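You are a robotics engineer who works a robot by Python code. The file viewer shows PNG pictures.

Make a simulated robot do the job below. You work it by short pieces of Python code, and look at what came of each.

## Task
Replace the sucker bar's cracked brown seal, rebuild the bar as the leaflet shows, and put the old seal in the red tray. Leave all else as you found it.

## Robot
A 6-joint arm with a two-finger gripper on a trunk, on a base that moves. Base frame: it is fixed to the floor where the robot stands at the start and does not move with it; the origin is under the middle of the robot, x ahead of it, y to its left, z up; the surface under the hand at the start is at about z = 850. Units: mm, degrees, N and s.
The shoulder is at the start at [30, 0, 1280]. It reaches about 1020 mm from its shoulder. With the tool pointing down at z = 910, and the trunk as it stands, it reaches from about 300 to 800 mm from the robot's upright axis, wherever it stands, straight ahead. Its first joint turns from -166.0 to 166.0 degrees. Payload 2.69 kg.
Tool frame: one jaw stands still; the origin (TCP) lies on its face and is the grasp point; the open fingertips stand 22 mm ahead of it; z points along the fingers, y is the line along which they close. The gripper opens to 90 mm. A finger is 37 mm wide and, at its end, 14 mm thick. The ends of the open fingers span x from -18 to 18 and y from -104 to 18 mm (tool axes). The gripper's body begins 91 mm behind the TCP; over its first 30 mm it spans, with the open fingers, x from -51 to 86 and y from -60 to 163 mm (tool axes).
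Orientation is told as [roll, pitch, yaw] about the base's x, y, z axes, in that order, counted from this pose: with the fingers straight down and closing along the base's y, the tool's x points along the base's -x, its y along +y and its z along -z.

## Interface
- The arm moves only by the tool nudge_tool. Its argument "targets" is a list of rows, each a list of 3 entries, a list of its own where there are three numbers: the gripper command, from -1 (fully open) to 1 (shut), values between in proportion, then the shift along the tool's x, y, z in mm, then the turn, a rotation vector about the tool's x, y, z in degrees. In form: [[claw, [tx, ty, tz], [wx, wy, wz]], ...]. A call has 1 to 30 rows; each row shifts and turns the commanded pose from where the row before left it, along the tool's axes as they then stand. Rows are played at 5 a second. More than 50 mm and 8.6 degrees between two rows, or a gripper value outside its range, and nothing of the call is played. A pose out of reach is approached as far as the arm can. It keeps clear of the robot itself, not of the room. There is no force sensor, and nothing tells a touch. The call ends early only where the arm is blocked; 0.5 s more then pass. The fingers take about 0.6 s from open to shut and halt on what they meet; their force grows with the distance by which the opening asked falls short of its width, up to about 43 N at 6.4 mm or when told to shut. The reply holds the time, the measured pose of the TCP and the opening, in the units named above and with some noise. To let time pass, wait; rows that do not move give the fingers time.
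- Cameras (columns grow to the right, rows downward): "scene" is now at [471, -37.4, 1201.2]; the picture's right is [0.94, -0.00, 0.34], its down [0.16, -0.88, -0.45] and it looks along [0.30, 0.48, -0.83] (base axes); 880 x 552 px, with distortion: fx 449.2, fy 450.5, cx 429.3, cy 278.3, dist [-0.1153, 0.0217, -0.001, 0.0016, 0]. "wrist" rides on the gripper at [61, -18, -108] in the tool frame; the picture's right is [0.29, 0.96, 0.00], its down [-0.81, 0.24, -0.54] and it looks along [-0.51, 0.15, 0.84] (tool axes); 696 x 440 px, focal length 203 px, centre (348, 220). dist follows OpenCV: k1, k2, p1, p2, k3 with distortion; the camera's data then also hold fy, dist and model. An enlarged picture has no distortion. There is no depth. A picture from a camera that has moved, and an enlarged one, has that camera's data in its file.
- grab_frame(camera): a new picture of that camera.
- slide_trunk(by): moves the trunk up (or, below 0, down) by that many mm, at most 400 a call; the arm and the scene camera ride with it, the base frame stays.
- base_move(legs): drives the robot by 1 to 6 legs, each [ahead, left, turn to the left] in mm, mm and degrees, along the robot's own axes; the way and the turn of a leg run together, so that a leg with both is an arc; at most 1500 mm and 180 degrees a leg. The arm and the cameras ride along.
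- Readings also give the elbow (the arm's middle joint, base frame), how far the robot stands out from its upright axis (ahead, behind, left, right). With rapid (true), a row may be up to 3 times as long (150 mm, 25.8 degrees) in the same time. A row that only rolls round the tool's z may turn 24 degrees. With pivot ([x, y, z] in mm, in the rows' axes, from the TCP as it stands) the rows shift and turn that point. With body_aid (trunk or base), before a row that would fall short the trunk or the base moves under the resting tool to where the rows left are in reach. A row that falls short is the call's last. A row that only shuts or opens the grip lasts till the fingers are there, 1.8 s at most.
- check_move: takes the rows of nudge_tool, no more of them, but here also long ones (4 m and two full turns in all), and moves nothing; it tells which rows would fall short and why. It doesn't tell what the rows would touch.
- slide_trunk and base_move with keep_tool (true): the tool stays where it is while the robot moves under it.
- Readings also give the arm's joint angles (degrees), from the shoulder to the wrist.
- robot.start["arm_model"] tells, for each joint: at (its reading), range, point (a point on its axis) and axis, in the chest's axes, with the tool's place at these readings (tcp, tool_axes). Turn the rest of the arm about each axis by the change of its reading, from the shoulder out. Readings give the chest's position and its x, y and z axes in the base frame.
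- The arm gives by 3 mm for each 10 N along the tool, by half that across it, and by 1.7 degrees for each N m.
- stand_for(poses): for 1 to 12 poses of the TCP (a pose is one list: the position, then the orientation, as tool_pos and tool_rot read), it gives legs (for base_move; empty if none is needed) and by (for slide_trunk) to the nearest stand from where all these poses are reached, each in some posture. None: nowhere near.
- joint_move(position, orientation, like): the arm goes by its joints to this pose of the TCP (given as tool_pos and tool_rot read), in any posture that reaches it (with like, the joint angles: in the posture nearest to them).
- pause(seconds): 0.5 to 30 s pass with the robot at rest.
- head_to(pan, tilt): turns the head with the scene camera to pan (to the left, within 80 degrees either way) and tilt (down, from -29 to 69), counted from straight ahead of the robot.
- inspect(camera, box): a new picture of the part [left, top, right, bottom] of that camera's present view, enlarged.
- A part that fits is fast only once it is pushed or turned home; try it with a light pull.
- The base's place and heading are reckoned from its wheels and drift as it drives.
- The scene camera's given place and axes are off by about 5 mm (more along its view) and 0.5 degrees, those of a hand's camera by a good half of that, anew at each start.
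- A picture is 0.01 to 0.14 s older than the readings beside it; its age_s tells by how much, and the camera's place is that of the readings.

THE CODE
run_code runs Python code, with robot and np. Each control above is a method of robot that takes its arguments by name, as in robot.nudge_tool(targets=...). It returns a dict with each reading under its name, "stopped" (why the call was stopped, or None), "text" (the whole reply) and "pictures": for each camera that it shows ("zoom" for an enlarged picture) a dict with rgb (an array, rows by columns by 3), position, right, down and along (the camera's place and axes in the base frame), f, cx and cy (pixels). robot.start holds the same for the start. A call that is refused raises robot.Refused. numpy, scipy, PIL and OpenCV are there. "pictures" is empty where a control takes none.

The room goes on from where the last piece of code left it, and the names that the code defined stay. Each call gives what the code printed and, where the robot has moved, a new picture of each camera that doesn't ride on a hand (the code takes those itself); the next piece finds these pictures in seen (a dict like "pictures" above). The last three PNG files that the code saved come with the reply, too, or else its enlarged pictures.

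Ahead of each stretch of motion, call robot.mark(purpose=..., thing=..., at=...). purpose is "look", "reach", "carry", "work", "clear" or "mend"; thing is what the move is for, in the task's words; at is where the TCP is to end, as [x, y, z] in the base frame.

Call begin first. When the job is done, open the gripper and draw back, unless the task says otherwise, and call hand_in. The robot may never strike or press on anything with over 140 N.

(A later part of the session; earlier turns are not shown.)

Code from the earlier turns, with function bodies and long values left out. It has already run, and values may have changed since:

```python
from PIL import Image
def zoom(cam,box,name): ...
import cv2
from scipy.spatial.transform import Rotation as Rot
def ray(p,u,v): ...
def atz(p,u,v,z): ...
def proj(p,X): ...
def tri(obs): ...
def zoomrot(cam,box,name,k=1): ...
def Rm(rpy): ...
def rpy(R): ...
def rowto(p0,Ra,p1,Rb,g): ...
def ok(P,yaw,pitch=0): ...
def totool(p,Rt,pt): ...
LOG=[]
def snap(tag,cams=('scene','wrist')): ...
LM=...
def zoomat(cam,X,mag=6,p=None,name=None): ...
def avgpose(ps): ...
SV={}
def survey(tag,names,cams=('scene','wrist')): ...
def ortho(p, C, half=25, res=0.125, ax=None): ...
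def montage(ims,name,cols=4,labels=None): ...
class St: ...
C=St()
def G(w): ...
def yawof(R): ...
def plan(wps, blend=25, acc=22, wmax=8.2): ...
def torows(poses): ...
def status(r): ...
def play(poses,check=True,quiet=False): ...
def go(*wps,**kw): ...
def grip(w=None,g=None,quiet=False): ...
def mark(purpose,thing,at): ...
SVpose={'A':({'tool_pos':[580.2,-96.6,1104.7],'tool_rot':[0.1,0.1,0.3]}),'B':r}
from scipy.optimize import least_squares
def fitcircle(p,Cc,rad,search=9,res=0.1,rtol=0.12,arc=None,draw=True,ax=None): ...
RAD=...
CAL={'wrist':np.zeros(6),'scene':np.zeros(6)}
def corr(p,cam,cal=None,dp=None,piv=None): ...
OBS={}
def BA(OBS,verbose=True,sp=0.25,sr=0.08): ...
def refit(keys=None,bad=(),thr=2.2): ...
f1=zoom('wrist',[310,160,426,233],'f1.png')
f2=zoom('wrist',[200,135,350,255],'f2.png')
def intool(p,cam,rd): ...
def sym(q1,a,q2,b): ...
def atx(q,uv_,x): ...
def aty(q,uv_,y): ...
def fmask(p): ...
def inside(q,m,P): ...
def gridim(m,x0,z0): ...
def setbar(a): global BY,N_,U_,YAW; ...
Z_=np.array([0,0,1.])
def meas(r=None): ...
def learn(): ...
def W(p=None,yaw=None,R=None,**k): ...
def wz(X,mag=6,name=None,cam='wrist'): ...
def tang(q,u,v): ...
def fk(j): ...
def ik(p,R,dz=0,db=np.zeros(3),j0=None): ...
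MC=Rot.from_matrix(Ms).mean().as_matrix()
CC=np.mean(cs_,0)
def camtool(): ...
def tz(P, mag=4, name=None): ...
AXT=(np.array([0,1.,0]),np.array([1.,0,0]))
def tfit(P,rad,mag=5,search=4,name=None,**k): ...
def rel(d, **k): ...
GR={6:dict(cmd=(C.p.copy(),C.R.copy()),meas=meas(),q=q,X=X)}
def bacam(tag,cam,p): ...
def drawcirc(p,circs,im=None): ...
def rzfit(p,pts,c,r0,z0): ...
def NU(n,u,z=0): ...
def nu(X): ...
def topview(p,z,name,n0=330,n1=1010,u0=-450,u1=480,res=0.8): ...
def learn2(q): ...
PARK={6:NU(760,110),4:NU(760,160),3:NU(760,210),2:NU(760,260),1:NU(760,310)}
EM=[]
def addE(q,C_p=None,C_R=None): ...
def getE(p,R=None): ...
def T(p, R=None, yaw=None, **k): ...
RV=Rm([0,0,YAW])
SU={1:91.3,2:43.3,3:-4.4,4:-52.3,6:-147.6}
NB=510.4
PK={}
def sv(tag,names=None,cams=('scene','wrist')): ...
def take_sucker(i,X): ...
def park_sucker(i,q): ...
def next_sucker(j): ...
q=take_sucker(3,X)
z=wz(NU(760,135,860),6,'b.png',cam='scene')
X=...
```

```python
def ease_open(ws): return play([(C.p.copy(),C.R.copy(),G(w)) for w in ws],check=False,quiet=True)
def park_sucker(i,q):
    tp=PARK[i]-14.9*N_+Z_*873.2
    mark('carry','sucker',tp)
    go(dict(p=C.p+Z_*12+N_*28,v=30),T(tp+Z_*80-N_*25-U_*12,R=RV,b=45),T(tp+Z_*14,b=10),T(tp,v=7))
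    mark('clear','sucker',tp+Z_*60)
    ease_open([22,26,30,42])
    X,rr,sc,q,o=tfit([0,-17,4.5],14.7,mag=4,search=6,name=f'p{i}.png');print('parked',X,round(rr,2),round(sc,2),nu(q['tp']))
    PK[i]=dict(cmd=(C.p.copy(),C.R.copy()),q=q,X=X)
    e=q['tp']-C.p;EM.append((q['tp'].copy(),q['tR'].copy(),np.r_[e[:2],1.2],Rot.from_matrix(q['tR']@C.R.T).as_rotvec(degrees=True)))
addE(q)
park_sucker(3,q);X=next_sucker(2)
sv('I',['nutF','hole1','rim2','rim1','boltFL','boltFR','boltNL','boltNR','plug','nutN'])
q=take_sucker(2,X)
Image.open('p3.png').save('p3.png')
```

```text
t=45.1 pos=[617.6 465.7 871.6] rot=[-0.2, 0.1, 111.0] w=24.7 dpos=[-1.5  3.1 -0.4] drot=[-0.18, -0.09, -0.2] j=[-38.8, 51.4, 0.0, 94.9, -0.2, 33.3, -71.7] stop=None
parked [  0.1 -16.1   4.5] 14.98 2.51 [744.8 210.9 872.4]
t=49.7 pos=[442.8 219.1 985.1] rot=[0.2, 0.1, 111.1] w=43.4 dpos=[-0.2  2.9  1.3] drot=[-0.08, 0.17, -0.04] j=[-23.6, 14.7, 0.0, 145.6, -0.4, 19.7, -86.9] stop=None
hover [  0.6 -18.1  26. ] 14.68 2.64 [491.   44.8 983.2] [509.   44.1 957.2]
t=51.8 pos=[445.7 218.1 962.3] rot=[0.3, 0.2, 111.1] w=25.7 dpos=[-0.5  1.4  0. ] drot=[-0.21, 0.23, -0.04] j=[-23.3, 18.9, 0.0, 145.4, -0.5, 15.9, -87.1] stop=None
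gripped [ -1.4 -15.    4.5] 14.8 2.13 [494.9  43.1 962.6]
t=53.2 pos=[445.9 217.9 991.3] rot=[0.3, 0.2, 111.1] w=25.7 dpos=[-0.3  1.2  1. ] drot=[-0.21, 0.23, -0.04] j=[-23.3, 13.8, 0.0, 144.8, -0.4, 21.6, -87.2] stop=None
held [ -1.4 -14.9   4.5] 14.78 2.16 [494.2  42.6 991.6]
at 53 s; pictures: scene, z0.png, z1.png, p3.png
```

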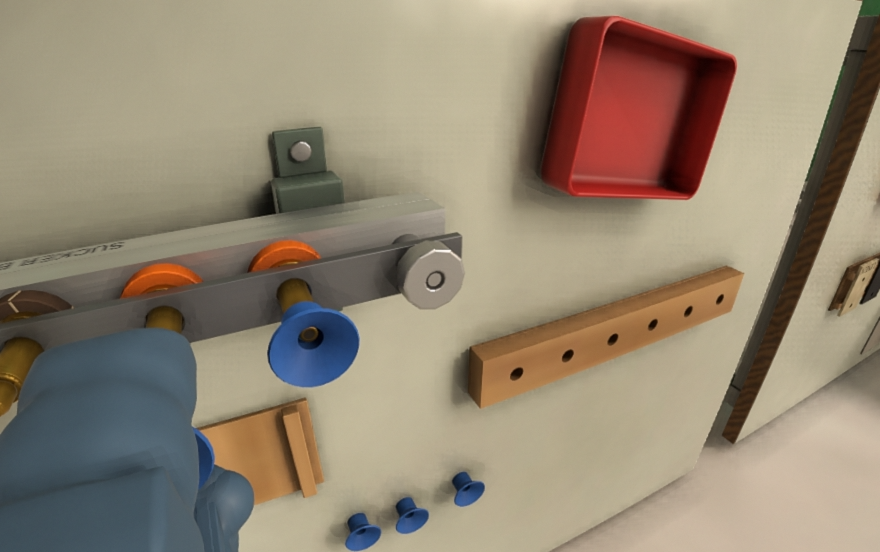

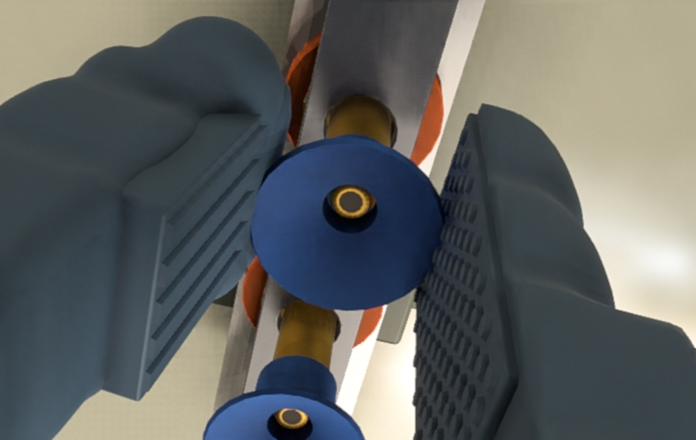

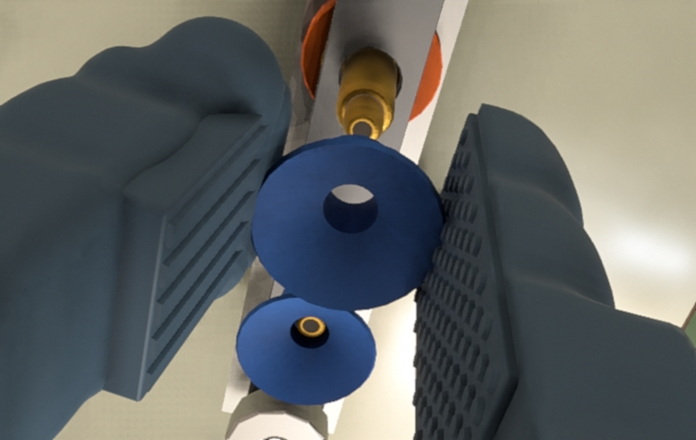

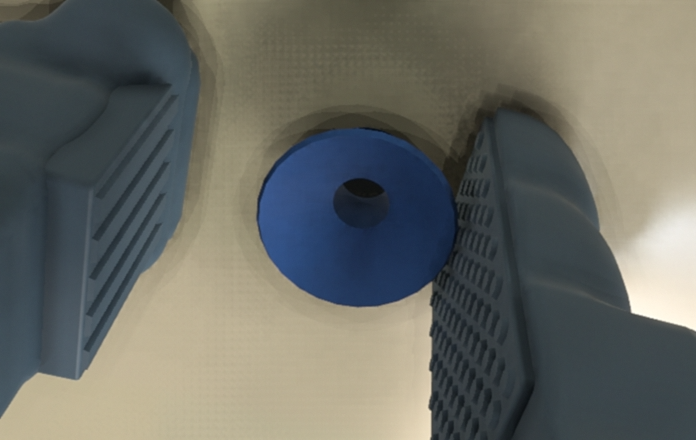

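```python
addE(q)
park_sucker(2,q);X=next_sucker(1)
sv('J',['nutF','hole1','rim1','boltFL','boltFR','boltNL','boltNR','plug','nutN'])
q=take_sucker(1,X)
```

```text
t=56.0 pos=[599.1 509.6 874. ] rot=[-0.1, 0.2, 110.9] w=25.7 dpos=[-2.5  1.   2. ] drot=[-0.35, 0.03, -0.29] j=[-43.3, 52.9, 0.0, 91.0, -0.4, 35.8, -67.1] stop=None
parked [ -2.2 -18.2   4.5] 14.94 2.59 [745.  259.8 873.4]
t=61.2 pos=[423.6 261.3 984.6] rot=[-0.1, -0.2, 111.0] w=43.6 dpos=[-1.9  1.   0.9] drot=[0.17, 0.13, -0.14] j=[-31.9, 14.7, 0.0, 145.2, 0.0, 19.8, -78.9] stop=None
hover [ -2.9 -19.4  28.7] 14.86 2.68 [488.8  89.2 985.9] [508.3  92.1 957.3]
t=63.5 pos=[426.6 266.7 960.3] rot=[0.2, 0.1, 111.0] w=25.0 dpos=[-2.1  2.1  0.8] drot=[-0.21, 0.3, -0.14] j=[-32.7, 19.8, 0.0, 144.5, -0.2, 15.8, -77.9] stop=None
gripped [  0.8 -14.7   4.5] 15.1 2.07 [494.7  94.3 959.8]
t=64.9 pos=[427.6 264.4 986.3] rot=[0.2, 0.0, 111.0] w=24.4 dpos=[-1.1 -0.2 -1.2] drot=[-0.12, 0.34, -0.14] j=[-32.3, 14.9, 0.0, 144.2, -0.1, 21.0, -78.4] stop=None
held [  0.8 -14.6   4.5] 15.06 2.1 [495.2  92.3 986.8]
at 65 s; pictures: scene, z.png, z0.png, z1.png
```

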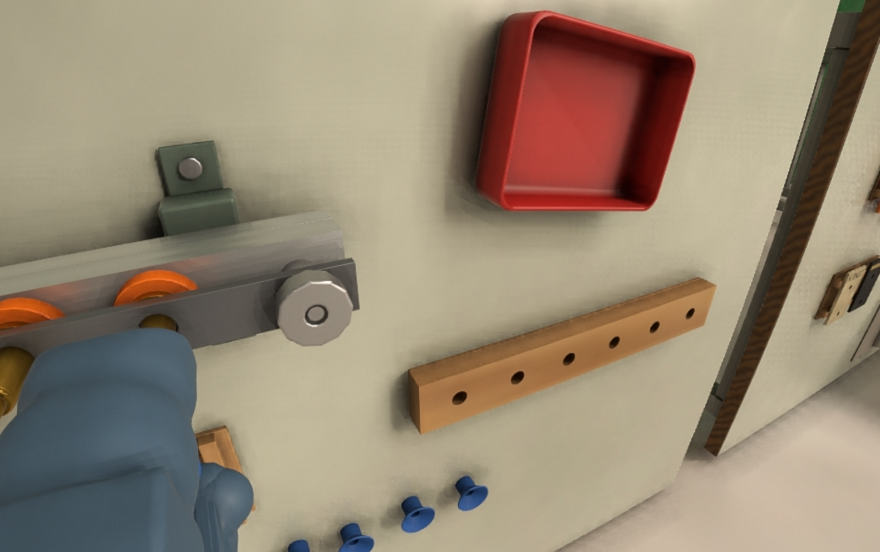

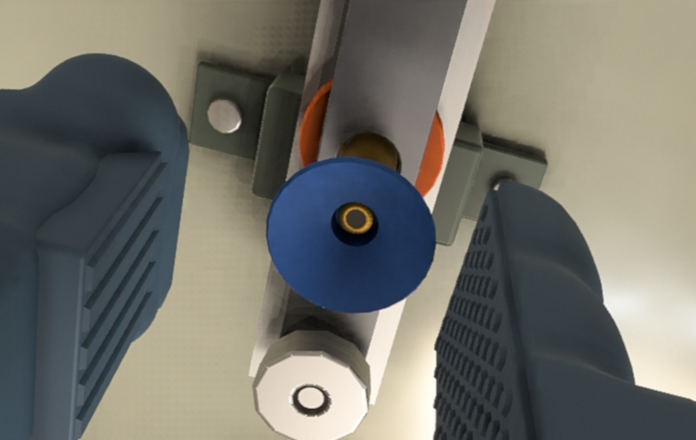

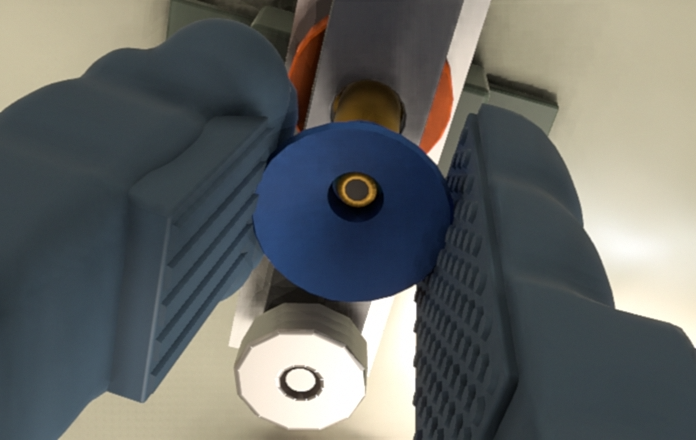

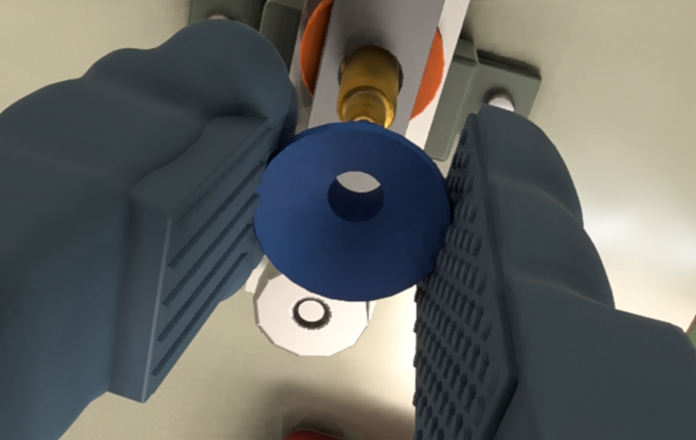

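```python
sv('K',['nutF','hole1','boltFL','boltFR','boltNL','boltNR','plug','nutN'])
RAD['nutF']=RAD['nutN']=13.4
ims,lab=refit(['G','H','I','J','K'],thr=2.3)
cal,dp,L,cs=BA(OBS,sp=0.6,sr=0.1)
print({k:nu(v).round(1).tolist() for k,v in L.items()})
zn=wz(LM['nutF']-Z_*8,6,'a.png',cam='scene')
montage(ims,'m1.png',9,lab)
for l in LOG[-14:]: print(np.round(nu(l[0]),1),np.round(nu(np.array(l[3]['tool_pos'])-l[0]),1))
```

```text
wrist [-4.37, -1.82, 5.43, -0.07, 0.08, 0.5] sd [0.4, 0.43, 0.38, 0.06, 0.07, 0.05]
scene [-1.01, 1.73, -10.16, -0.01, -0.08, 0.49] sd [0.45, 0.45, 0.39, 0.08, 0.06, 0.06]
A [0.28, -0.02, -0.12, -0.04, -0.06, -0.01]
B [-0.83, 0.62, 0.34, 0.08, 0.05, 0.06]
B2 [-0.08, -0.48, -0.05, -0.07, 0.0, -0.0]
C [0.7, -0.52, -0.21, 0.04, -0.05, -0.03]
D [-0.14, 0.05, -0.49, 0.0, -0.02, 0.08]
E [-1.08, 0.03, 0.04, 0.06, -0.01, 0.01]
F [-0.99, -0.17, -0.35, -0.05, 0.02, 0.01]
G [-0.34, -0.18, 0.48, 0.0, 0.03, 0.02]
H [0.38, 0.21, 0.26, -0.03, 0.04, 0.03]
I [0.54, 0.22, 0.44, -0.01, 0.01, -0.01]
J [0.82, 0.32, -0.28, -0.02, -0.0, 0.02]
K [0.4, -0.08, -0.03, 0.01, -0.03, 0.01]
boltFL [395.6 273.2 857.7] n,u 469.5 102.8 sd [0.5 0.7 0.7] 19
boltFR [473.9 303.8 857.2] n,u 553.5 101.4 sd [0.5 0.8 0.8] 9
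boltNL [497.2  12.7 856.6] n,u 464.8 -176.7 sd [0.4 0.4 0.8] 12
boltNR [575.6  43.5 856.1] n,u 548.9 -178.0 sd [0.5 0.5 1.1] 8
hole1 [508.4 456.7 870.3] n,u 643.4 229.8 sd [0.6 1.1 0.8] 16
nutF [421.8 320.9 932.1] n,u 511.8 137.0 sd [0.5 0.7 0.7] 5
nutN [549.2  -4.4 930.3] n,u 506.4 -212.2 sd [0.5 0.4 1. ] 6
plug [511.6  91.6 938.7] n,u 508.0 -109.2 sd [0.4 0.5 0.8] 6
rim1 [442.2 270.  957.6] n,u 511.3 82.2 sd [0.4 0.7 0.6] 16
rim2 [459.6 225.5 957.6] n,u 510.6 34.4 sd [0.4 0.6 0.6] 15
rim3 [477.  180.7 957.6] n,u 509.7 -13.6 sd [0.4 0.6 0.6] 13
rim4 [494.4 136.  957.5] n,u 508.9 -61.6 sd [0.4 0.5 0.6] 11
rim6 [529.3  47.  955.9] n,u 507.4 -157.1 sd [0.4 0.5 0.8] 6
seal [840.3 415.8 860.5] n,u 934.8 66.1 sd [4.  5.  4.4] 2
rms 0.17909844438222403 [(('C', 'scene', 'rim4'), np.float64(0.57))]
{'boltFL': [467.6, 111.7, 857.7], 'boltFR': [551.7, 111.8, 857.2], 'boltNL': [468.2, -168.0, 856.6], 'boltNR': [552.4, -167.6, 856.1], 'hole1': [639.2, 241.9, 870.3], 'nutF': [509.3, 146.6, 932.1], 'nutN': [510.5, -202.7, 930.3], 'plug': [510.1, -99.6, 938.7], 'rim1': [509.9, 91.9, 957.6], 'rim2': [510.0, 44.0, 957.6], 'rim3': [510.1, -4.0, 957.6], 'rim4': [510.1, -52.0, 957.5], 'rim6': [510.4, -147.6, 955.9], 'seal': [933.8, 83.7, 860.5]}
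[495.9  -4.8 960.8] [-0.9  0.5 -1. ]
[495.9  -4.8 988.8] [-2.4  2.5  0. ]
[744.5 207.4 872. ] [-0.3  3.5 -0.4]
[744.5 207.4 872. ] [-0.1  3.5 -0.4]
[491.2  41.4 983.8] [0.8 2.7 1.3]
[494.4  40.7 962.3] [-0.3  1.2  0.3]
[494.4  40.7 962.3] [0.  1.4 0. ]
[494.4  40.7 990.3] [0.2 1.2 1. ]
[744.8 256.6 872. ] [-1.9  1.8  2. ]
[744.8 256.6 872. ] [-0.5  2.   0.3]
[490.9  88.8 983.7] [-1.4  1.7  0.9]
[495.3  91.6 959.5] [-1.1  2.  -0. ]
[495.3  91.6 959.5] [-1.1  2.7  0.8]
[495.3  91.6 987.5] [-1.   0.2 -1.2]
at 65 s; pictures: a.png, m1.png
```

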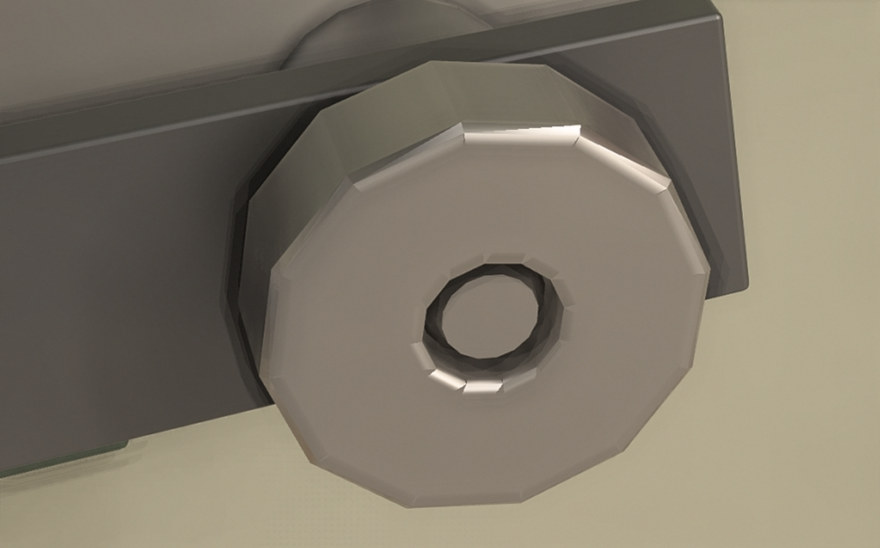

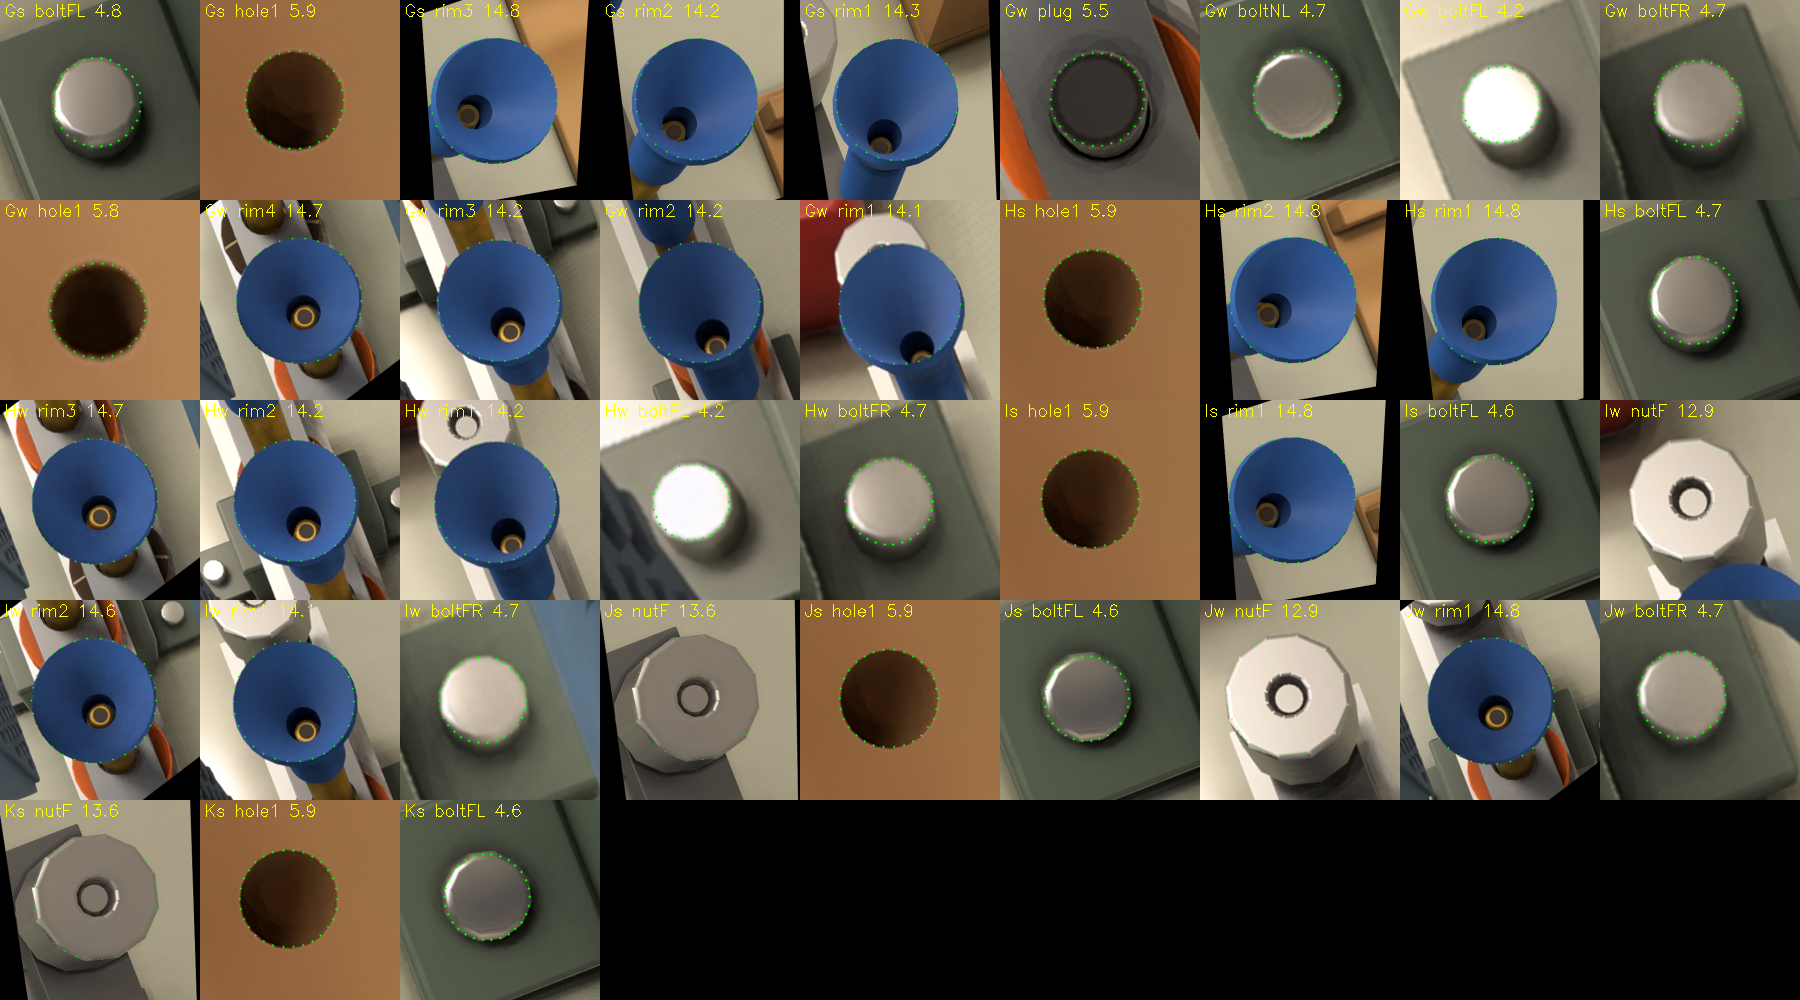

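```python
CAL.update({k:v.copy() for k,v in cal.items()});LM.update({k:v.copy() for k,v in L.items()})
znc=bacam('K','scene',zn)
top=[(461,123),(580,125),(670,181),(711,268),(353,179),(271,270),(260,373)]
for zt in[931,932]:
    P=np.array([atz(znc,u,v,zt) for u,v in top]);print(zt,np.round(np.linalg.norm((P-LM['nutF'])[:,:2],axis=1),1),np.round(np.degrees(np.arctan2(P[:,1]-LM['nutF'][1],P[:,0]-LM['nutF'][0]))%30,1))
for a,b in[((461,123),(433,61)),((580,125),(546,65)),((353,179),(325,110))]:
    P=atz(znc,*a,931.2);o,d=ray(znc,*b);t=(P-o)[:2]@d[:2]/(d[:2]@d[:2]);print(o+d*t-P)
print('strip end',nu(atz(znc,720,15,918)),nu(atz(znc,748,288,918)),nu(atz(znc,0,160,918)),nu(atz(znc,0,476,918)))
def RT(yaw,phi): return Rm([0,0,yaw])@Rot.from_euler('x',phi,degrees=True).as_matrix()
Rx=RT(YAW,10);print('moving side (−y) height per mm',-(Rx[:,1])[2])
for dz in[0,-80,-150]:
  for nm in['nutF','nutN']:
    c=LM[nm];az=np.degrees(np.arctan2(c[1]-95,c[0]-132));J=[];j=None
    for yw in np.arange(az-160,az+161,20):
        Rr=RT(yw,-12);p=c-Rr@[0,-14,8]
        j,e=ik(p,Rr,dz,j0=j if j is not None else [-az,20,0,140,0,20,160]);J.append(j)
    J=np.array(J);print(dz,nm,round(az),J.min(0),J.max(0))
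```

```text
931 [13.3 13.6 13.8 14.3 12.8 13.5 13.7] [20.3 19.3 18.4 18.9 21.3 23.3 23.1]
932 [13.8 13.9 13.9 14.  13.4 13.8 13.7] [21.  21.1 20.9 21.3 20.5 21.4 20.6]
[-0.1  0.1 -9. ]
[-0.   0.  -8.9]
[ 0.  -0.  -9.7]
strip end [498.7 166.4 918. ] [520.1 166.5 918. ] [498.8 121.4 918. ] [520.7 117.  918. ]
moving side (−y) height per mm 0.17364817766693033
0 nutF 38 [ -46.5   23.5    0.   133.7 -206.4  -30.1   53.2] [-34.1  28.2   0.  145.8 -46.9  16.1 214.4]
0 nutN -13 [   9.8   27.4   -0.   123.8  -44.1    4.7 -134.9] [ 20.3  32.6   0.  136.4  45.3  35.6 199.4]
-80 nutF 38 [ -46.5    9.4   -0.   132.4  -26.6   14.5 -136.8] [-34.1  16.8   0.  144.4  26.8  42.7 191.6]
-80 nutN -13 [   9.8   15.5   -0.   122.7  -23.5   17.6 -142.2] [ 20.3  22.7   0.  135.2  23.8  46.6 184.2]
-150 nutF 38 [ -46.5   -0.7    0.   129.1  -18.4   28.3 -141.8] [-34.    8.5   0.  140.5  18.8  54.3 182.9]
-150 nutN -13 [   9.8    6.8   -0.   119.7  -17.8   29.6 -146.4] [ 20.3  15.5   0.  131.9  18.   56.8 177.2]
at 65 s; pictures: none, as the robot has not moved
```

```python
addE(q)
tp=PARK[1]-14.9*N_+Z_*873.2
mark('carry','sucker',tp)
go(dict(p=C.p+Z_*8+N_*28,v=30),T(tp+Z_*122,R=RV))
z0=C.last['chest position'][2]
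r=robot.slide_trunk(by=-100);C.last=r;print(r['text'])
C.p=C.p+Z_*(r['chest position'][2]-z0)
q=tz([0,-15,4]);print(nu(q['tp']),q['tp']-C.p)
dz=q['tp'][2]-873.0
go(dict(p=C.p-Z_*dz,v=8))
mark('clear','sucker',tp+Z_*60)
ease_open([22,26,30,42])
X,rr,sc,q,o=tfit([0,-17,4.5],14.7,mag=4,search=6,name='p1.png');print('parked',X,round(rr,2),round(sc,2),nu(q['tp']),q['tp']-C.p)
PK[1]=dict(cmd=(C.p.copy(),C.R.copy()),q=q,X=X)
```

```text
t=68.1 pos=[578.5 557.4 993.3] rot=[0.2, 0.1, 111.0] w=24.4 dpos=[-5.   1.7 -0.8] drot=[-0.18, 0.32, -0.26] j=[-47.6, 43.6, 0.0, 86.7, 0.0, 49.7, -63.2] stop=None
time_s: 69.9
tool_pos: [579.8, 556.9, 894.7]
tool_rot: [0.2, 0.1, 111.0]
gripper_width: 24.4
joint angles: [-47.5, 43.6, 0.0, 86.6, 0.0, 49.8, -63.2]
elbow: [369.3, 326.8, 1348.3]
trunk travel left (down, up): [-149.0, 391.0]
robot x, y, heading: [132.1, 95.0, 0.2]
stands out: [515.0, 270.0, 522.0, 270.0]
chest position: [133.3, 99.3, 1079.6]
chest axes: [[1.0, 0.0052, -0.0026], [-0.0052, 1.0, -0.0024], [0.0026, 0.0024, 1.0]]
head pan, tilt: [-24.9, 27.9]
[742.4 309.  893.9] [-3.1  0.8 -2.1]
t=70.9 pos=[579.7 557.8 871.6] rot=[0.2, 0.1, 111.0] w=24.4 dpos=[-3.8  2.1 -3.5] drot=[-0.18, 0.32, -0.26] j=[-47.6, 45.5, 0.0, 86.8, 0.0, 47.7, -63.2] stop=None
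parked [  1.9 -17.5   4.5] 14.95 2.59 [741.5 309.6 872.9] [-4.2  1.1 -2.2]
at 72 s; pictures: scene, p1.png
```

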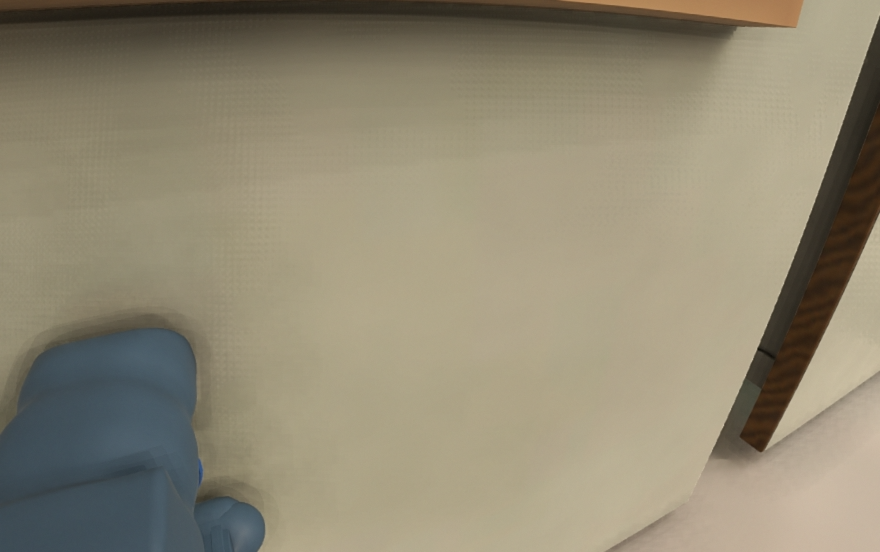

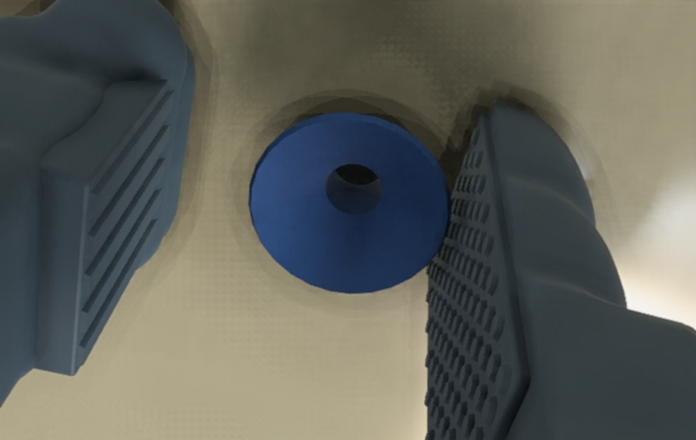

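```python
print(z0);C.p=C.p+Z_*(-100-(1079.6-z0))
def wfit(Xw,rad,mag=5,search=4,name=None,cam='wrist',**k):
    z=wz(Xw,mag,name,cam)
    X,rr,o,sc=fitcircle(z,Xw,rad,search=search,**k)
    q=tz([0,-15,10]) 
    return X,rr,sc,q,o,z
def hdir(yaw): return np.array([-np.sin(np.radians(yaw)),np.cos(np.radians(yaw)),0])
PHI=-10
def nutpose(c,yaw,gap=0.,up=0.,phi=None):
    # c: centre of the nut's top face
    R=RT(yaw,PHI if phi is None else phi)
    return c+(13.5+gap)*hdir(yaw)+Z_*(up-1)-R@[0,0,10.8],R
cF=LM['nutF'].copy();cF[2]=932
p_,R_=nutpose(cF,-84,gap=5,up=19)
mark('reach','nut',nutpose(cF,-84)[0])
a=C.p-N_*4+Z_*85;b=p_+Z_*45
wps=[dict(p=C.p-N_*3+Z_*5,v=10,b=3),dict(p=C.p-N_*4+Z_*30,b=10),T(a*.85+b*.15+Z_*10,R=RT(85,0),b=30),T(a*.4+b*.6+Z_*15,R=RT(0,-5),b=40),T(b*.9+a*.1,R=RT(-70,-9),b=25),T(p_,R=R_,w=40,v=20)]
ps=plan(wps);print(len(ps))
r=play(ps)
X,rr,sc,q,o,z=wfit(cF,13.4,mag=4,search=6,name='z.png');print(nu(X),rr,sc,'tool err',q['tp']-p_,rpy(q['tR']));addE(q)
print(r['text'])
```

```text
1177.8
27
t=78.3 pos=[436.2 323.1 960.1] rot=[10.1, -0.3, -84.1] w=39.4 dpos=[-3.2  1.8 -0. ] drot=[-0.3, -0.01, -0.09] j=[-43.8, 5.0, 0.0, 140.3, -14.0, 27.3, 140.2] stop=None
[505.4 149.8 932. ] 13.279675227448946 2.216902526817509 tool err [-3.6 -0.2 -2. ] [ 10.   -0.2 -84. ]
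time_s: 78.3
tool_pos: [436.2, 323.1, 960.1]
tool_rot: [10.1, -0.3, -84.1]
gripper_width: 39.4
joint angles: [-43.8, 5.0, 0.0, 140.3, -14.0, 27.3, 140.2]
elbow: [216.3, 149.0, 1478.7]
joints allow a turn about the tool's z of: [30.0, -310.0]
trunk travel left (down, up): [-149.0, 391.0]
robot x, y, heading: [132.1, 95.0, 0.2]
stands out: [393.0, 270.0, 309.0, 270.0]
chest position: [133.2, 96.6, 1080.0]
chest axes: [[1.0, 0.0052, -0.0014], [-0.0052, 1.0, -0.0009], [0.0014, 0.0009, 1.0]]
head pan, tilt: [-24.9, 27.9]
at 78 s; pictures: scene, z.png
```

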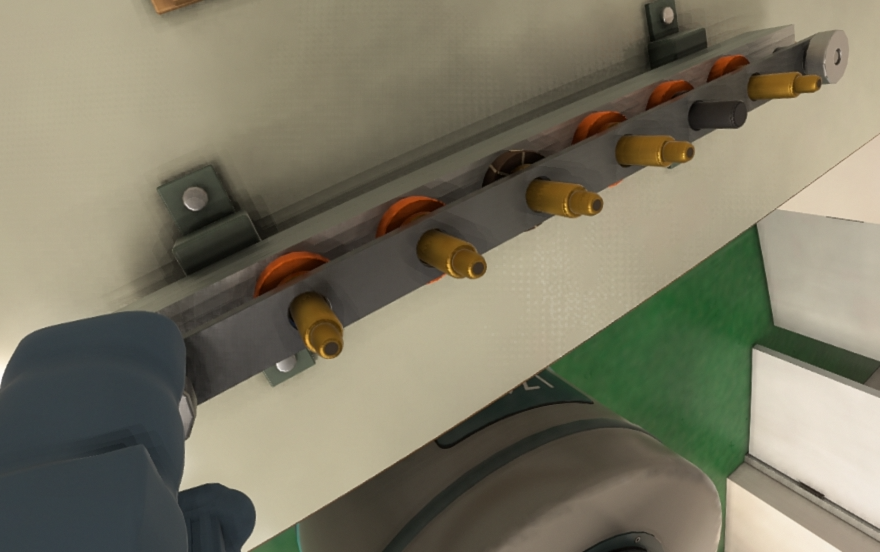

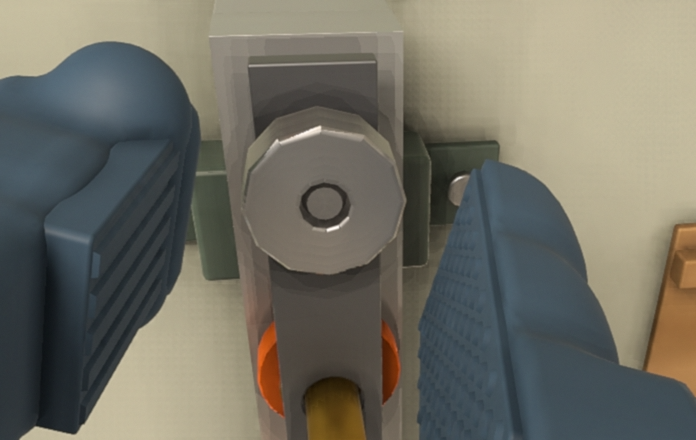

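```python
LMs=['nutF','hole1','boltFL','boltFR','boltNL','boltNR','plug','nutN']
sv('L',LMs)
ims=[];lab=[]
for cam in['scene','wrist']:
    d=SV[('L',cam)]
    for n in d:
        if n=='full':continue
        qq=corr(d[n],cam);X,rr,o,sc=fitcircle(qq,LM[n],RAD[n],search=8,rtol=.05)
        print(cam,n,nu(X-LM[n]),round(rr,1),round(sc,2));ims.append(o);lab.append(f'{cam} {n}')
        if sc>2.1: OBS[('L',cam,n)]=proj(qq,X)
montage(ims,'m1.png',6,lab)
cal,dp,L,cs=BA(OBS,sp=0.6,sr=0.1)
```

```text
scene nutF [0.7 6.2 0. ] 13.7 0.96
scene boltFL [1.6 2.1 0. ] 4.3 1.65
scene boltFR [1.5 1.8 0. ] 4.7 2.77
scene boltNL [-3.7 -3.   0. ] 4.6 2.17
scene boltNR [1.1 0.2 0. ] 4.9 2.74
scene plug [1.3 2.4 0. ] 5.4 1.95
scene nutN [ 0.4 -1.1  0. ] 13.9 1.91
wrist nutF [-3.9  3.2  0. ] 13.3 2.36
wrist hole1 [-5.2  1.6  0. ] 5.9 2.83
wrist boltFL [ 2.2 -3.1  0. ] 4.6 0.85
wrist boltFR [-4.8  3.   0. ] 4.6 1.62
wrist boltNL [-4.  5.  0.] 4.6 2.58
wrist boltNR [-6.5 -5.5  0. ] 4.6 0.56
wrist plug [-4.5  9.   0. ] 5.2 1.75
wrist nutN [-4.6  6.1  0. ] 13.8 1.47
wrist [-4.0, -1.15, 6.03, -0.0, 0.18, 0.5] sd [0.36, 0.41, 0.35, 0.05, 0.07, 0.05]
scene [-0.37, 0.74, -9.87, 0.03, -0.18, 0.41] sd [0.35, 0.41, 0.35, 0.08, 0.06, 0.06]
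A [-0.7, -0.34, -0.05, -0.18, -0.06, -0.01]
B [-0.92, 0.22, 0.24, 0.02, 0.04, 0.05]
B2 [-0.29, -0.8, 0.0, -0.07, 0.01, 0.04]
C [0.9, -0.34, -0.14, 0.03, -0.05, -0.03]
D [0.04, 0.11, -0.47, -0.01, -0.01, 0.07]
E [-0.89, 0.09, 0.06, 0.05, 0.0, 0.01]
F [-0.8, -0.11, -0.32, -0.06, 0.03, 0.01]
G [-0.29, 0.0, 0.32, -0.0, 0.04, 0.02]
H [0.39, 0.4, 0.07, -0.03, 0.03, 0.05]
I [0.46, 0.42, 0.25, 0.01, 0.02, 0.02]
J [0.62, 0.53, -0.5, 0.01, -0.0, 0.07]
K [0.18, 0.05, -0.26, 0.0, -0.02, 0.02]
L [1.79, -0.32, 0.94, 0.1, 0.04, 0.09]
boltFL [394.4 273.5 856.9] n,u 468.5 103.5 sd [0.4 0.4 0.7] 19
boltFR [472.7 304.9 855.5] n,u 552.8 102.9 sd [0.5 0.5 0.8] 10
boltNL [496.3  12.9 856.2] n,u 464.0 -176.2 sd [0.4 0.3 0.7] 14
boltNR [575.   43.9 854.5] n,u 548.5 -177.3 sd [0.5 0.4 0.9] 9
hole1 [507.1 457.3 869.1] n,u 642.4 230.8 sd [0.6 0.7 0.7] 17
nutF [420.4 321.3 931.5] n,u 510.7 137.8 sd [0.4 0.4 0.6] 6
nutN [548.5  -4.1 929.8] n,u 505.8 -211.7 sd [0.4 0.4 1. ] 6
plug [510.8  92.  938.1] n,u 507.3 -108.5 sd [0.4 0.4 0.7] 6
rim1 [441.  270.6 956.8] n,u 510.5 83.2 sd [0.4 0.4 0.5] 16
rim2 [458.5 226.  956.9] n,u 509.8 35.3 sd [0.4 0.4 0.5] 15
rim3 [476.  181.3 956.9] n,u 509.0 -12.8 sd [0.4 0.4 0.6] 13
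rim4 [493.5 136.5 956.9] n,u 508.2 -60.7 sd [0.4 0.4 0.6] 11
rim6 [528.5  47.4 955.3] n,u 506.8 -156.4 sd [0.4 0.4 0.8] 6
seal [840.3 418.3 857.7] n,u 935.8 68.4 sd [4.  4.9 4.4] 2
rms 0.3715657164664882 [(('A', 'scene', 'rim4'), np.float64(0.53)), (('C', 'scene', 'rim4'), np.float64(0.54)), (('L', 'scene', 'boltFR'), np.float64(1.97)), (('L', 'scene', 'boltNL'), np.float64(2.8)), (('L', 'scene', 'boltNR'), np.float64(1.2)), (('L', 'wrist', 'nutF'), np.float64(0.51)), (('L', 'wrist', 'boltNL'), np.float64(1.14))]
at 78 s; pictures: m1.png
```

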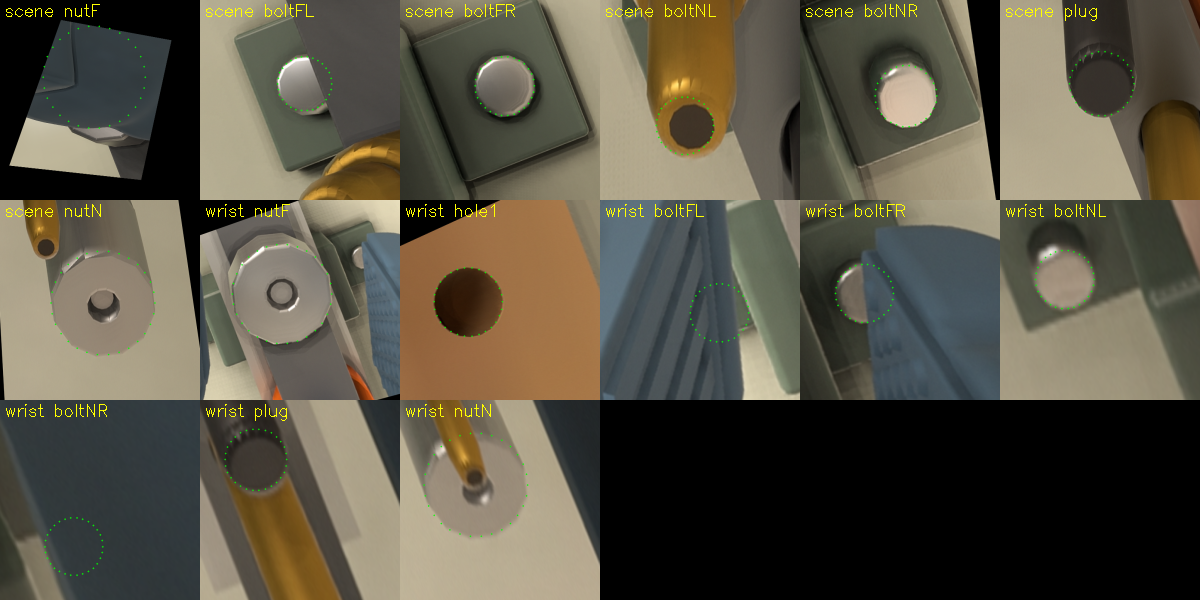

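```python
OBS.pop(('L','scene','boltNL'))
for t in 'CDEFGHIJKL':
    w=SV[(t,'wrist')]['full'];s=SV[(t,'scene')]['full']
    Mw=np.c_[w['right'],w['down'],w['along']];Ms_=np.c_[s['right'],s['down'],s['along']]
    Rt=Mw@MC.T;tp_=w['position']-Rt@CC
    print(t,np.round(Rt.T@(s['position']-tp_),2).tolist(),np.round(Rot.from_matrix(Rt.T@Ms_).as_rotvec(degrees=True),2).tolist(),'tp-read',tp_-SVpose[t]['tool_pos'],SVpose[t]['head pan, tilt'])
for i in range(3):
    w=robot.grab_frame(camera='wrist');print(w['pictures']['wrist']['position'],w['text'][:100])
```

```text
C [-38.6, 67.21, -77.15] [36.43, 41.1, -165.01] tp-read [-0.4 -0.   0.2] [-24.9, 27.9]
D [-39.7, 67.88, -76.36] [36.44, 41.12, -165.14] tp-read [-0.6 -1.   1. ] [-24.9, 27.9]
E [-40.16, 68.76, -77.25] [36.38, 41.19, -165.05] tp-read [0.9 0.9 0.1] [-24.9, 27.9]
F [-40.06, 68.83, -76.74] [36.29, 41.11, -165.09] tp-read [ 0.6 -0.2  0.8] [-24.9, 27.9]
G [-39.45, 68.52, -77.65] [36.46, 41.05, -165.06] tp-read [-0.9  0.9  0.1] [-24.9, 27.9]
H [-39.36, 67.85, -77.55] [36.49, 41.06, -165.11] tp-read [-0.2  1.6  0.7] [-24.9, 27.9]
I [-39.1, 67.99, -78.23] [36.46, 41.13, -165.02] tp-read [-1.3  0.2 -1.9] [-24.9, 27.9]
J [-39.77, 67.27, -76.77] [36.41, 40.85, -165.14] tp-read [-0.2 -1.4  1.3] [-24.9, 27.9]
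K [-39.94, 69.5, -77.67] [36.37, 41.02, -165.08] tp-read [0.7 0.8 0.5] [-24.9, 27.9]
L [-39.69, 68.82, -78.68] [36.41, 40.89, -165.12] tp-read [-1.5 -0.6 -1.5] [-24.9, 27.9]
[ 392.2  380.2 1061.3] taken
[ 392.2  380.2 1061.3] taken
[ 392.2  380.2 1061.3] taken
at 78 s; pictures: none, as the robot has not moved
```

```python
ims=[];lab=[]
for t in 'ABCKL':
    ims.append(cv2.resize(SV[(t,'wrist')]['full']['rgb'][165:245,335:435],None,fx=3,fy=3,interpolation=cv2.INTER_CUBIC));lab.append(t+' wrist')
for t in ['B2','C','G','K','L']:
    ims.append(SV[(t,'scene')]['full']['rgb'][290:530,0:300]);lab.append(t+' scene')
for im in ims:
    pass
ims=[np.ascontiguousarray(i).copy() for i in ims]
for i in ims[:5]: cv2.line(i,(0,40),(300,40),(255,0,0),1);cv2.line(i,(88,0),(88,300),(255,0,0),1)
for i in ims[5:]: cv2.line(i,(0,38),(300,38),(255,0,0),1);cv2.line(i,(197,0),(197,300),(255,0,0),1)
montage(ims,'m1.png',5,lab)
```

```text
at 78 s; pictures: m1.png
```

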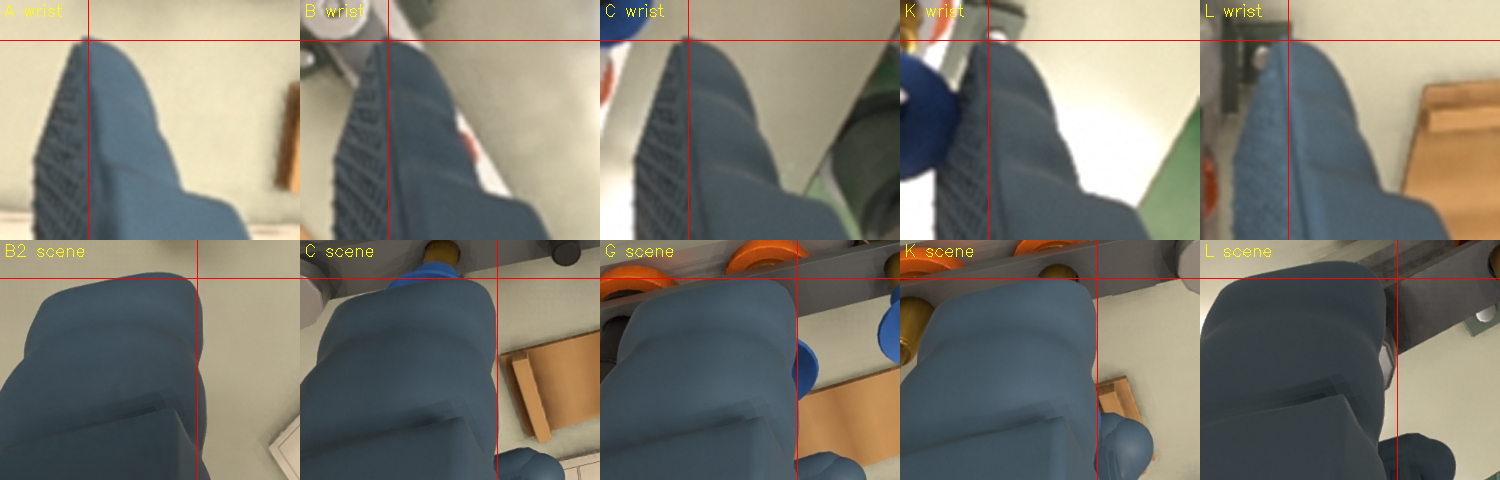

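```python
CAL['sw']=np.zeros(6)
def corr(p,cam,cal=None,dp=None,piv=None):
    cal=CAL if cal is None else cal;c=cal[cam]
    q=dict(p);M=np.c_[p['right'],p['down'],p['along']]
    pos=p['position']+M@c[:3];M=M@Rot.from_rotvec(c[3:],degrees=True).as_matrix()
    if cam=='scene':
        pos=pos+cal['sw'][:3];M=Rot.from_rotvec(cal['sw'][3:],degrees=True).as_matrix()@M
    if dp is not None:
        D=Rot.from_rotvec(dp[3:],degrees=True).as_matrix();pos=pos+dp[:3];M=D@M
    q['position']=pos;q['right'],q['down'],q['along']=M[:,0],M[:,1],M[:,2]
    return q
from scipy.sparse import lil_matrix
def BA(OBS,verbose=True,sp=0.6,sr=0.08):
    names=sorted({k[2] for k in OBS});views=sorted({k[:2] for k in OBS})
    x0=np.r_[CAL['wrist'],CAL['scene'],CAL['sw'],np.zeros(6*len(views)),np.concatenate([LM[n] for n in names])]
    def unpack(x):
        cal={'wrist':x[:6],'scene':x[6:12],'sw':x[12:18]};i=18
        dp={t:x[i+6*k:i+6*k+6] for k,t in enumerate(views)};i+=6*len(views)
        return cal,dp,{n:x[i+3*k:i+3*k+3] for k,n in enumerate(names)}
    def cams(cal,dp): return {v:corr(SV[v]['full'],v[1],cal,dp[v]) for v in views}
    keys=list(OBS)
    XY=np.array([[(OBS[k][0]-SV[k[:2]][k[2]]['cx'])/SV[k[:2]][k[2]]['f'],(OBS[k][1]-SV[k[:2]][k[2]]['cy'])/SV[k[:2]][k[2]]['f'],1] for k in keys]);XY/=np.linalg.norm(XY,axis=1)[:,None]
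    vi=np.array([views.index(k[:2]) for k in keys]);ni=np.array([names.index(k[2]) for k in keys])
    def res(x,raw=False):
        cal,dp,L=unpack(x);cs=cams(cal,dp)
        Pp=np.array([cs[v]['position'] for v in views]);Mm=np.array([[cs[v]['right'],cs[v]['down'],cs[v]['along']] for v in views])
        Lx=np.array([L[n] for n in names]);v=np.einsum('kij,kj->ki',Mm[vi],Lx[ni]-Pp[vi]);e=np.cross(v,XY)
        if raw: return e
        o=[(e/(0.15+0.0004*np.linalg.norm(v,axis=1))[:,None]).ravel(),cal['wrist']/[3,3,3,.3,.3,.3],cal['scene']/[5,5,7,.5,.5,.5],cal['sw']/[5,5,5,.5,.5,.5]]
        o+=[dp[t]/[sp,sp,sp,sr,sr,sr] for t in views]+[(L[n]-LM[n])/50 for n in names]
        return np.concatenate(o)
    s=least_squares(res,x0,loss='soft_l1',f_scale=2);cal,dp,L=unpack(s.x)
    sd=np.sqrt(np.diag(np.linalg.inv(s.jac.T@s.jac)));scal,_,sL=unpack(sd)
    e=np.linalg.norm(res(s.x,True),axis=1)
    if verbose:
        for c in cal: print(c,np.round(cal[c],2).tolist(),'sd',np.round(scal[c],2).tolist())
        D=np.array(list(dp.values()));print('view noise',np.round(D.std(0),2).tolist(),{k:np.round(v[:3],1).tolist() for k,v in dp.items() if np.abs(v[:3]).max()>1.1})
        for n in names: print(n,nu(L[n]),'sd',sL[n],sum(k[2]==n for k in keys))
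        print('rms',np.sqrt((e**2).mean()),[(k,round(x,2)) for k,x in zip(keys,e) if x>0.5])
    return cal,dp,L,cams(cal,dp)
cal,dp,L,cs=BA(OBS)
def adopt():
    CAL.update({k:v.copy() for k,v in cal.items()});LM.update({k:v.copy() for k,v in L.items()})
adopt()
pos,M=camtool();print(pos)
qq=dict(f1);qq['position']=pos;qq['right'],qq['down'],qq['along']=M.T
print('fixed tip',sym(qq,(297,118),qq,(215,353)))
qq2=dict(f2);qq2['position']=pos;qq2['right'],qq2['down'],qq2['along']=M.T
print('moving tip',sym(qq2,(392,118),qq2,(366,270)))
```

```text
wrist [-3.32, 0.4, 4.15, 0.01, 0.24, 0.17] sd [0.37, 1.52, 2.26, 0.06, 0.06, 0.07]
scene [-0.88, 1.31, -9.09, -0.05, 0.06, 0.13] sd [0.39, 0.43, 0.64, 0.08, 0.07, 0.12]
sw [-2.03, -0.8, 2.75, -0.09, 0.1, 0.03] sd [0.52, 0.53, 2.74, 0.07, 0.12, 0.12]
view noise [0.36, 0.22, 0.34, 0.03, 0.02, 0.02] {('C', 'wrist'): [1.3, -0.6, -0.1]}
boltFL [465.2 112.2 859.2] sd [0.4 0.4 2.7] 19
boltFR [549.4 113.  858.7] sd [0.4 0.5 2.7] 10
boltNL [ 467.4 -167.7  858.6] sd [0.4 0.4 2.8] 13
boltNR [ 551.5 -166.9  858.6] sd [0.4 0.4 2.8] 9
hole1 [636.2 243.7 871.8] sd [0.6 0.6 2.7] 17
nutF [506.7 147.7 933.6] sd [0.4 0.4 2.7] 6
nutN [ 509.8 -202.2  933.2] sd [0.4 0.4 2.9] 6
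plug [508.8 -99.  940.6] sd [0.4 0.4 2.8] 6
rim1 [507.5  92.8 959.2] sd [0.4 0.4 2.7] 16
rim2 [507.9  44.9 959.3] sd [0.4 0.4 2.7] 15
rim3 [508.2  -3.1 959.3] sd [0.4 0.4 2.7] 13
rim4 [508.6 -51.2 959.4] sd [0.3 0.4 2.7] 11
rim6 [ 509.4 -147.   958.2] sd [0.4 0.4 2.8] 6
seal [937.9  90.2 858.2] sd [3.6 4.5 4.8] 2
rms 0.11421521940314422 []
[  58.1  -20.3 -104.3]
fixed tip (array([15.3,  0.8, 17.8]), np.float64(0.03175776133182305))
moving tip (array([ 14. , -42.6,   7.9]), np.float64(0.3689521489834169))
at 78 s; pictures: none, as the robot has not moved
```

```python
CAL['wrist'][:3]+=MC.T@[0,0,1.3];CAL['sw'][2]-=1.3
for k in LM: LM[k][2]-=1.3
print(camtool()[0])
d=LM['nutF']-LM['nutN'];d2=LM['rim1']-LM['rim6'];print(np.degrees(np.arctan2(-d[0],d[1])),np.degrees(np.arctan2(-d2[0],d2[1])),np.linalg.norm(d),np.linalg.norm(d2))
setbar(21.68);RV=Rm([0,0,YAW])
for k in LM: print(k,nu(LM[k]))
cF=LM['nutF'].copy();cF[2]=932.1
X,rr,sc,q,o,z=wfit(cF,13.4,mag=5,search=5);print(nu(X),rr,sc)
X2,rr2,o2,sc2=fitcircle(z,X,4.3,search=1.5,rtol=.15);print(nu(X2),rr2,sc2)
montage([o,o2],'m1.png',2)
```

```text
[  58.1  -20.3 -103. ]
21.705703002518803 21.659360246820114 349.8672492103494 239.86984494267753
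nutN [ 508.1 -206.4  931.9]
nutF [507.9 143.4 932.3]
plug [ 508.  -103.2  939.3]
boltNL [ 465.9 -171.6  857.3]
boltFL [466.1 108.3 857.9]
boltNR [ 550.1 -171.5  857.3]
boltFR [550.3 108.4 857.4]
hole1 [638.2 238.4 870.5]
rim6 [ 508.2 -151.3  956.9]
rim4 [508.1 -55.4 958.1]
rim3 [508.2  -7.3 958. ]
rim2 [508.2  40.7 958. ]
rim1 [508.3  88.6 957.9]
seal [938.6  82.4 856.9]
[507.8 144.  932.1] 13.406200676900312 2.2084847464549626
[507.8 144.  932.1] 4.191177302158122 2.827071104144618
at 78 s; pictures: m1.png
```

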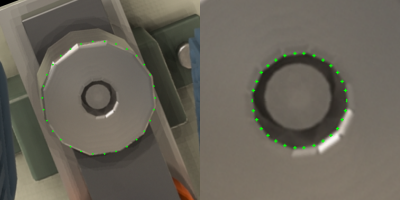

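```python
def recal(q):
    q=dict(q);pos,M=camtool();q['position']=pos;q['right'],q['down'],q['along']=M.T;return q
for nm,qq in[('free',PK[6]['q']),('free',PK[3]['q']),('held',GR[6]['held']),('held',GR[4]['held'])]:
    print(nm,*fitcircle(recal(qq),[0,-15,4],14.8,search=3,ax=AXT)[:2])
def dT(q,p,R=None,**k):
    # waypoint that takes the tool from its pose in picture q to the true pose p,R
    d=dict(k,p=C.p+(np.array(p,float)-q['tp']))
    if R is not None: d['R']=R@q['tR'].T@C.R
    return d
cF=X2.copy()
pg,Rg=nutpose(cF,-84,gap=0.3);pa,_=nutpose(cF,-84,gap=3.2)
mark('reach','nut',pg)
r=go(dT(q,pa,v=10,b=2),dT(q,pg,w=33,v=3))
X,rr,sc,q,o,z=wfit(cF,4.2,mag=4,search=3,name='z0.png',rtol=.08);print(nu(X),rr,sc,'tool',q['tR'].T@(X-q['tp']),'want',Rg.T@(cF-pg))
```

```text
free [ -2.1 -15.    4. ] 15.014295446897833
free [ -0.6 -15.    4. ] 15.039084302446462
held [ -2.9 -13.5   4. ] 14.500738007210826
held [ -1.3 -13.5   4. ] 14.843972963357764
t=79.5 pos=[432.3 322.1 941.7] rot=[10.0, -0.3, -84.1] w=32.7 dpos=[-2.9  0.7 -1.5] drot=[-0.31, 0.09, -0.09] j=[-44.1, 7.2, 0.0, 141.7, -16.0, 24.0, 142.7] stop=None
[507.1 142.9 932.1] 4.2009318035344005 2.8284271247461907 tool [  0.5 -13.7   7.1] want [  0.  -13.4   7.4]
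at 80 s; pictures: scene, z0.png
```

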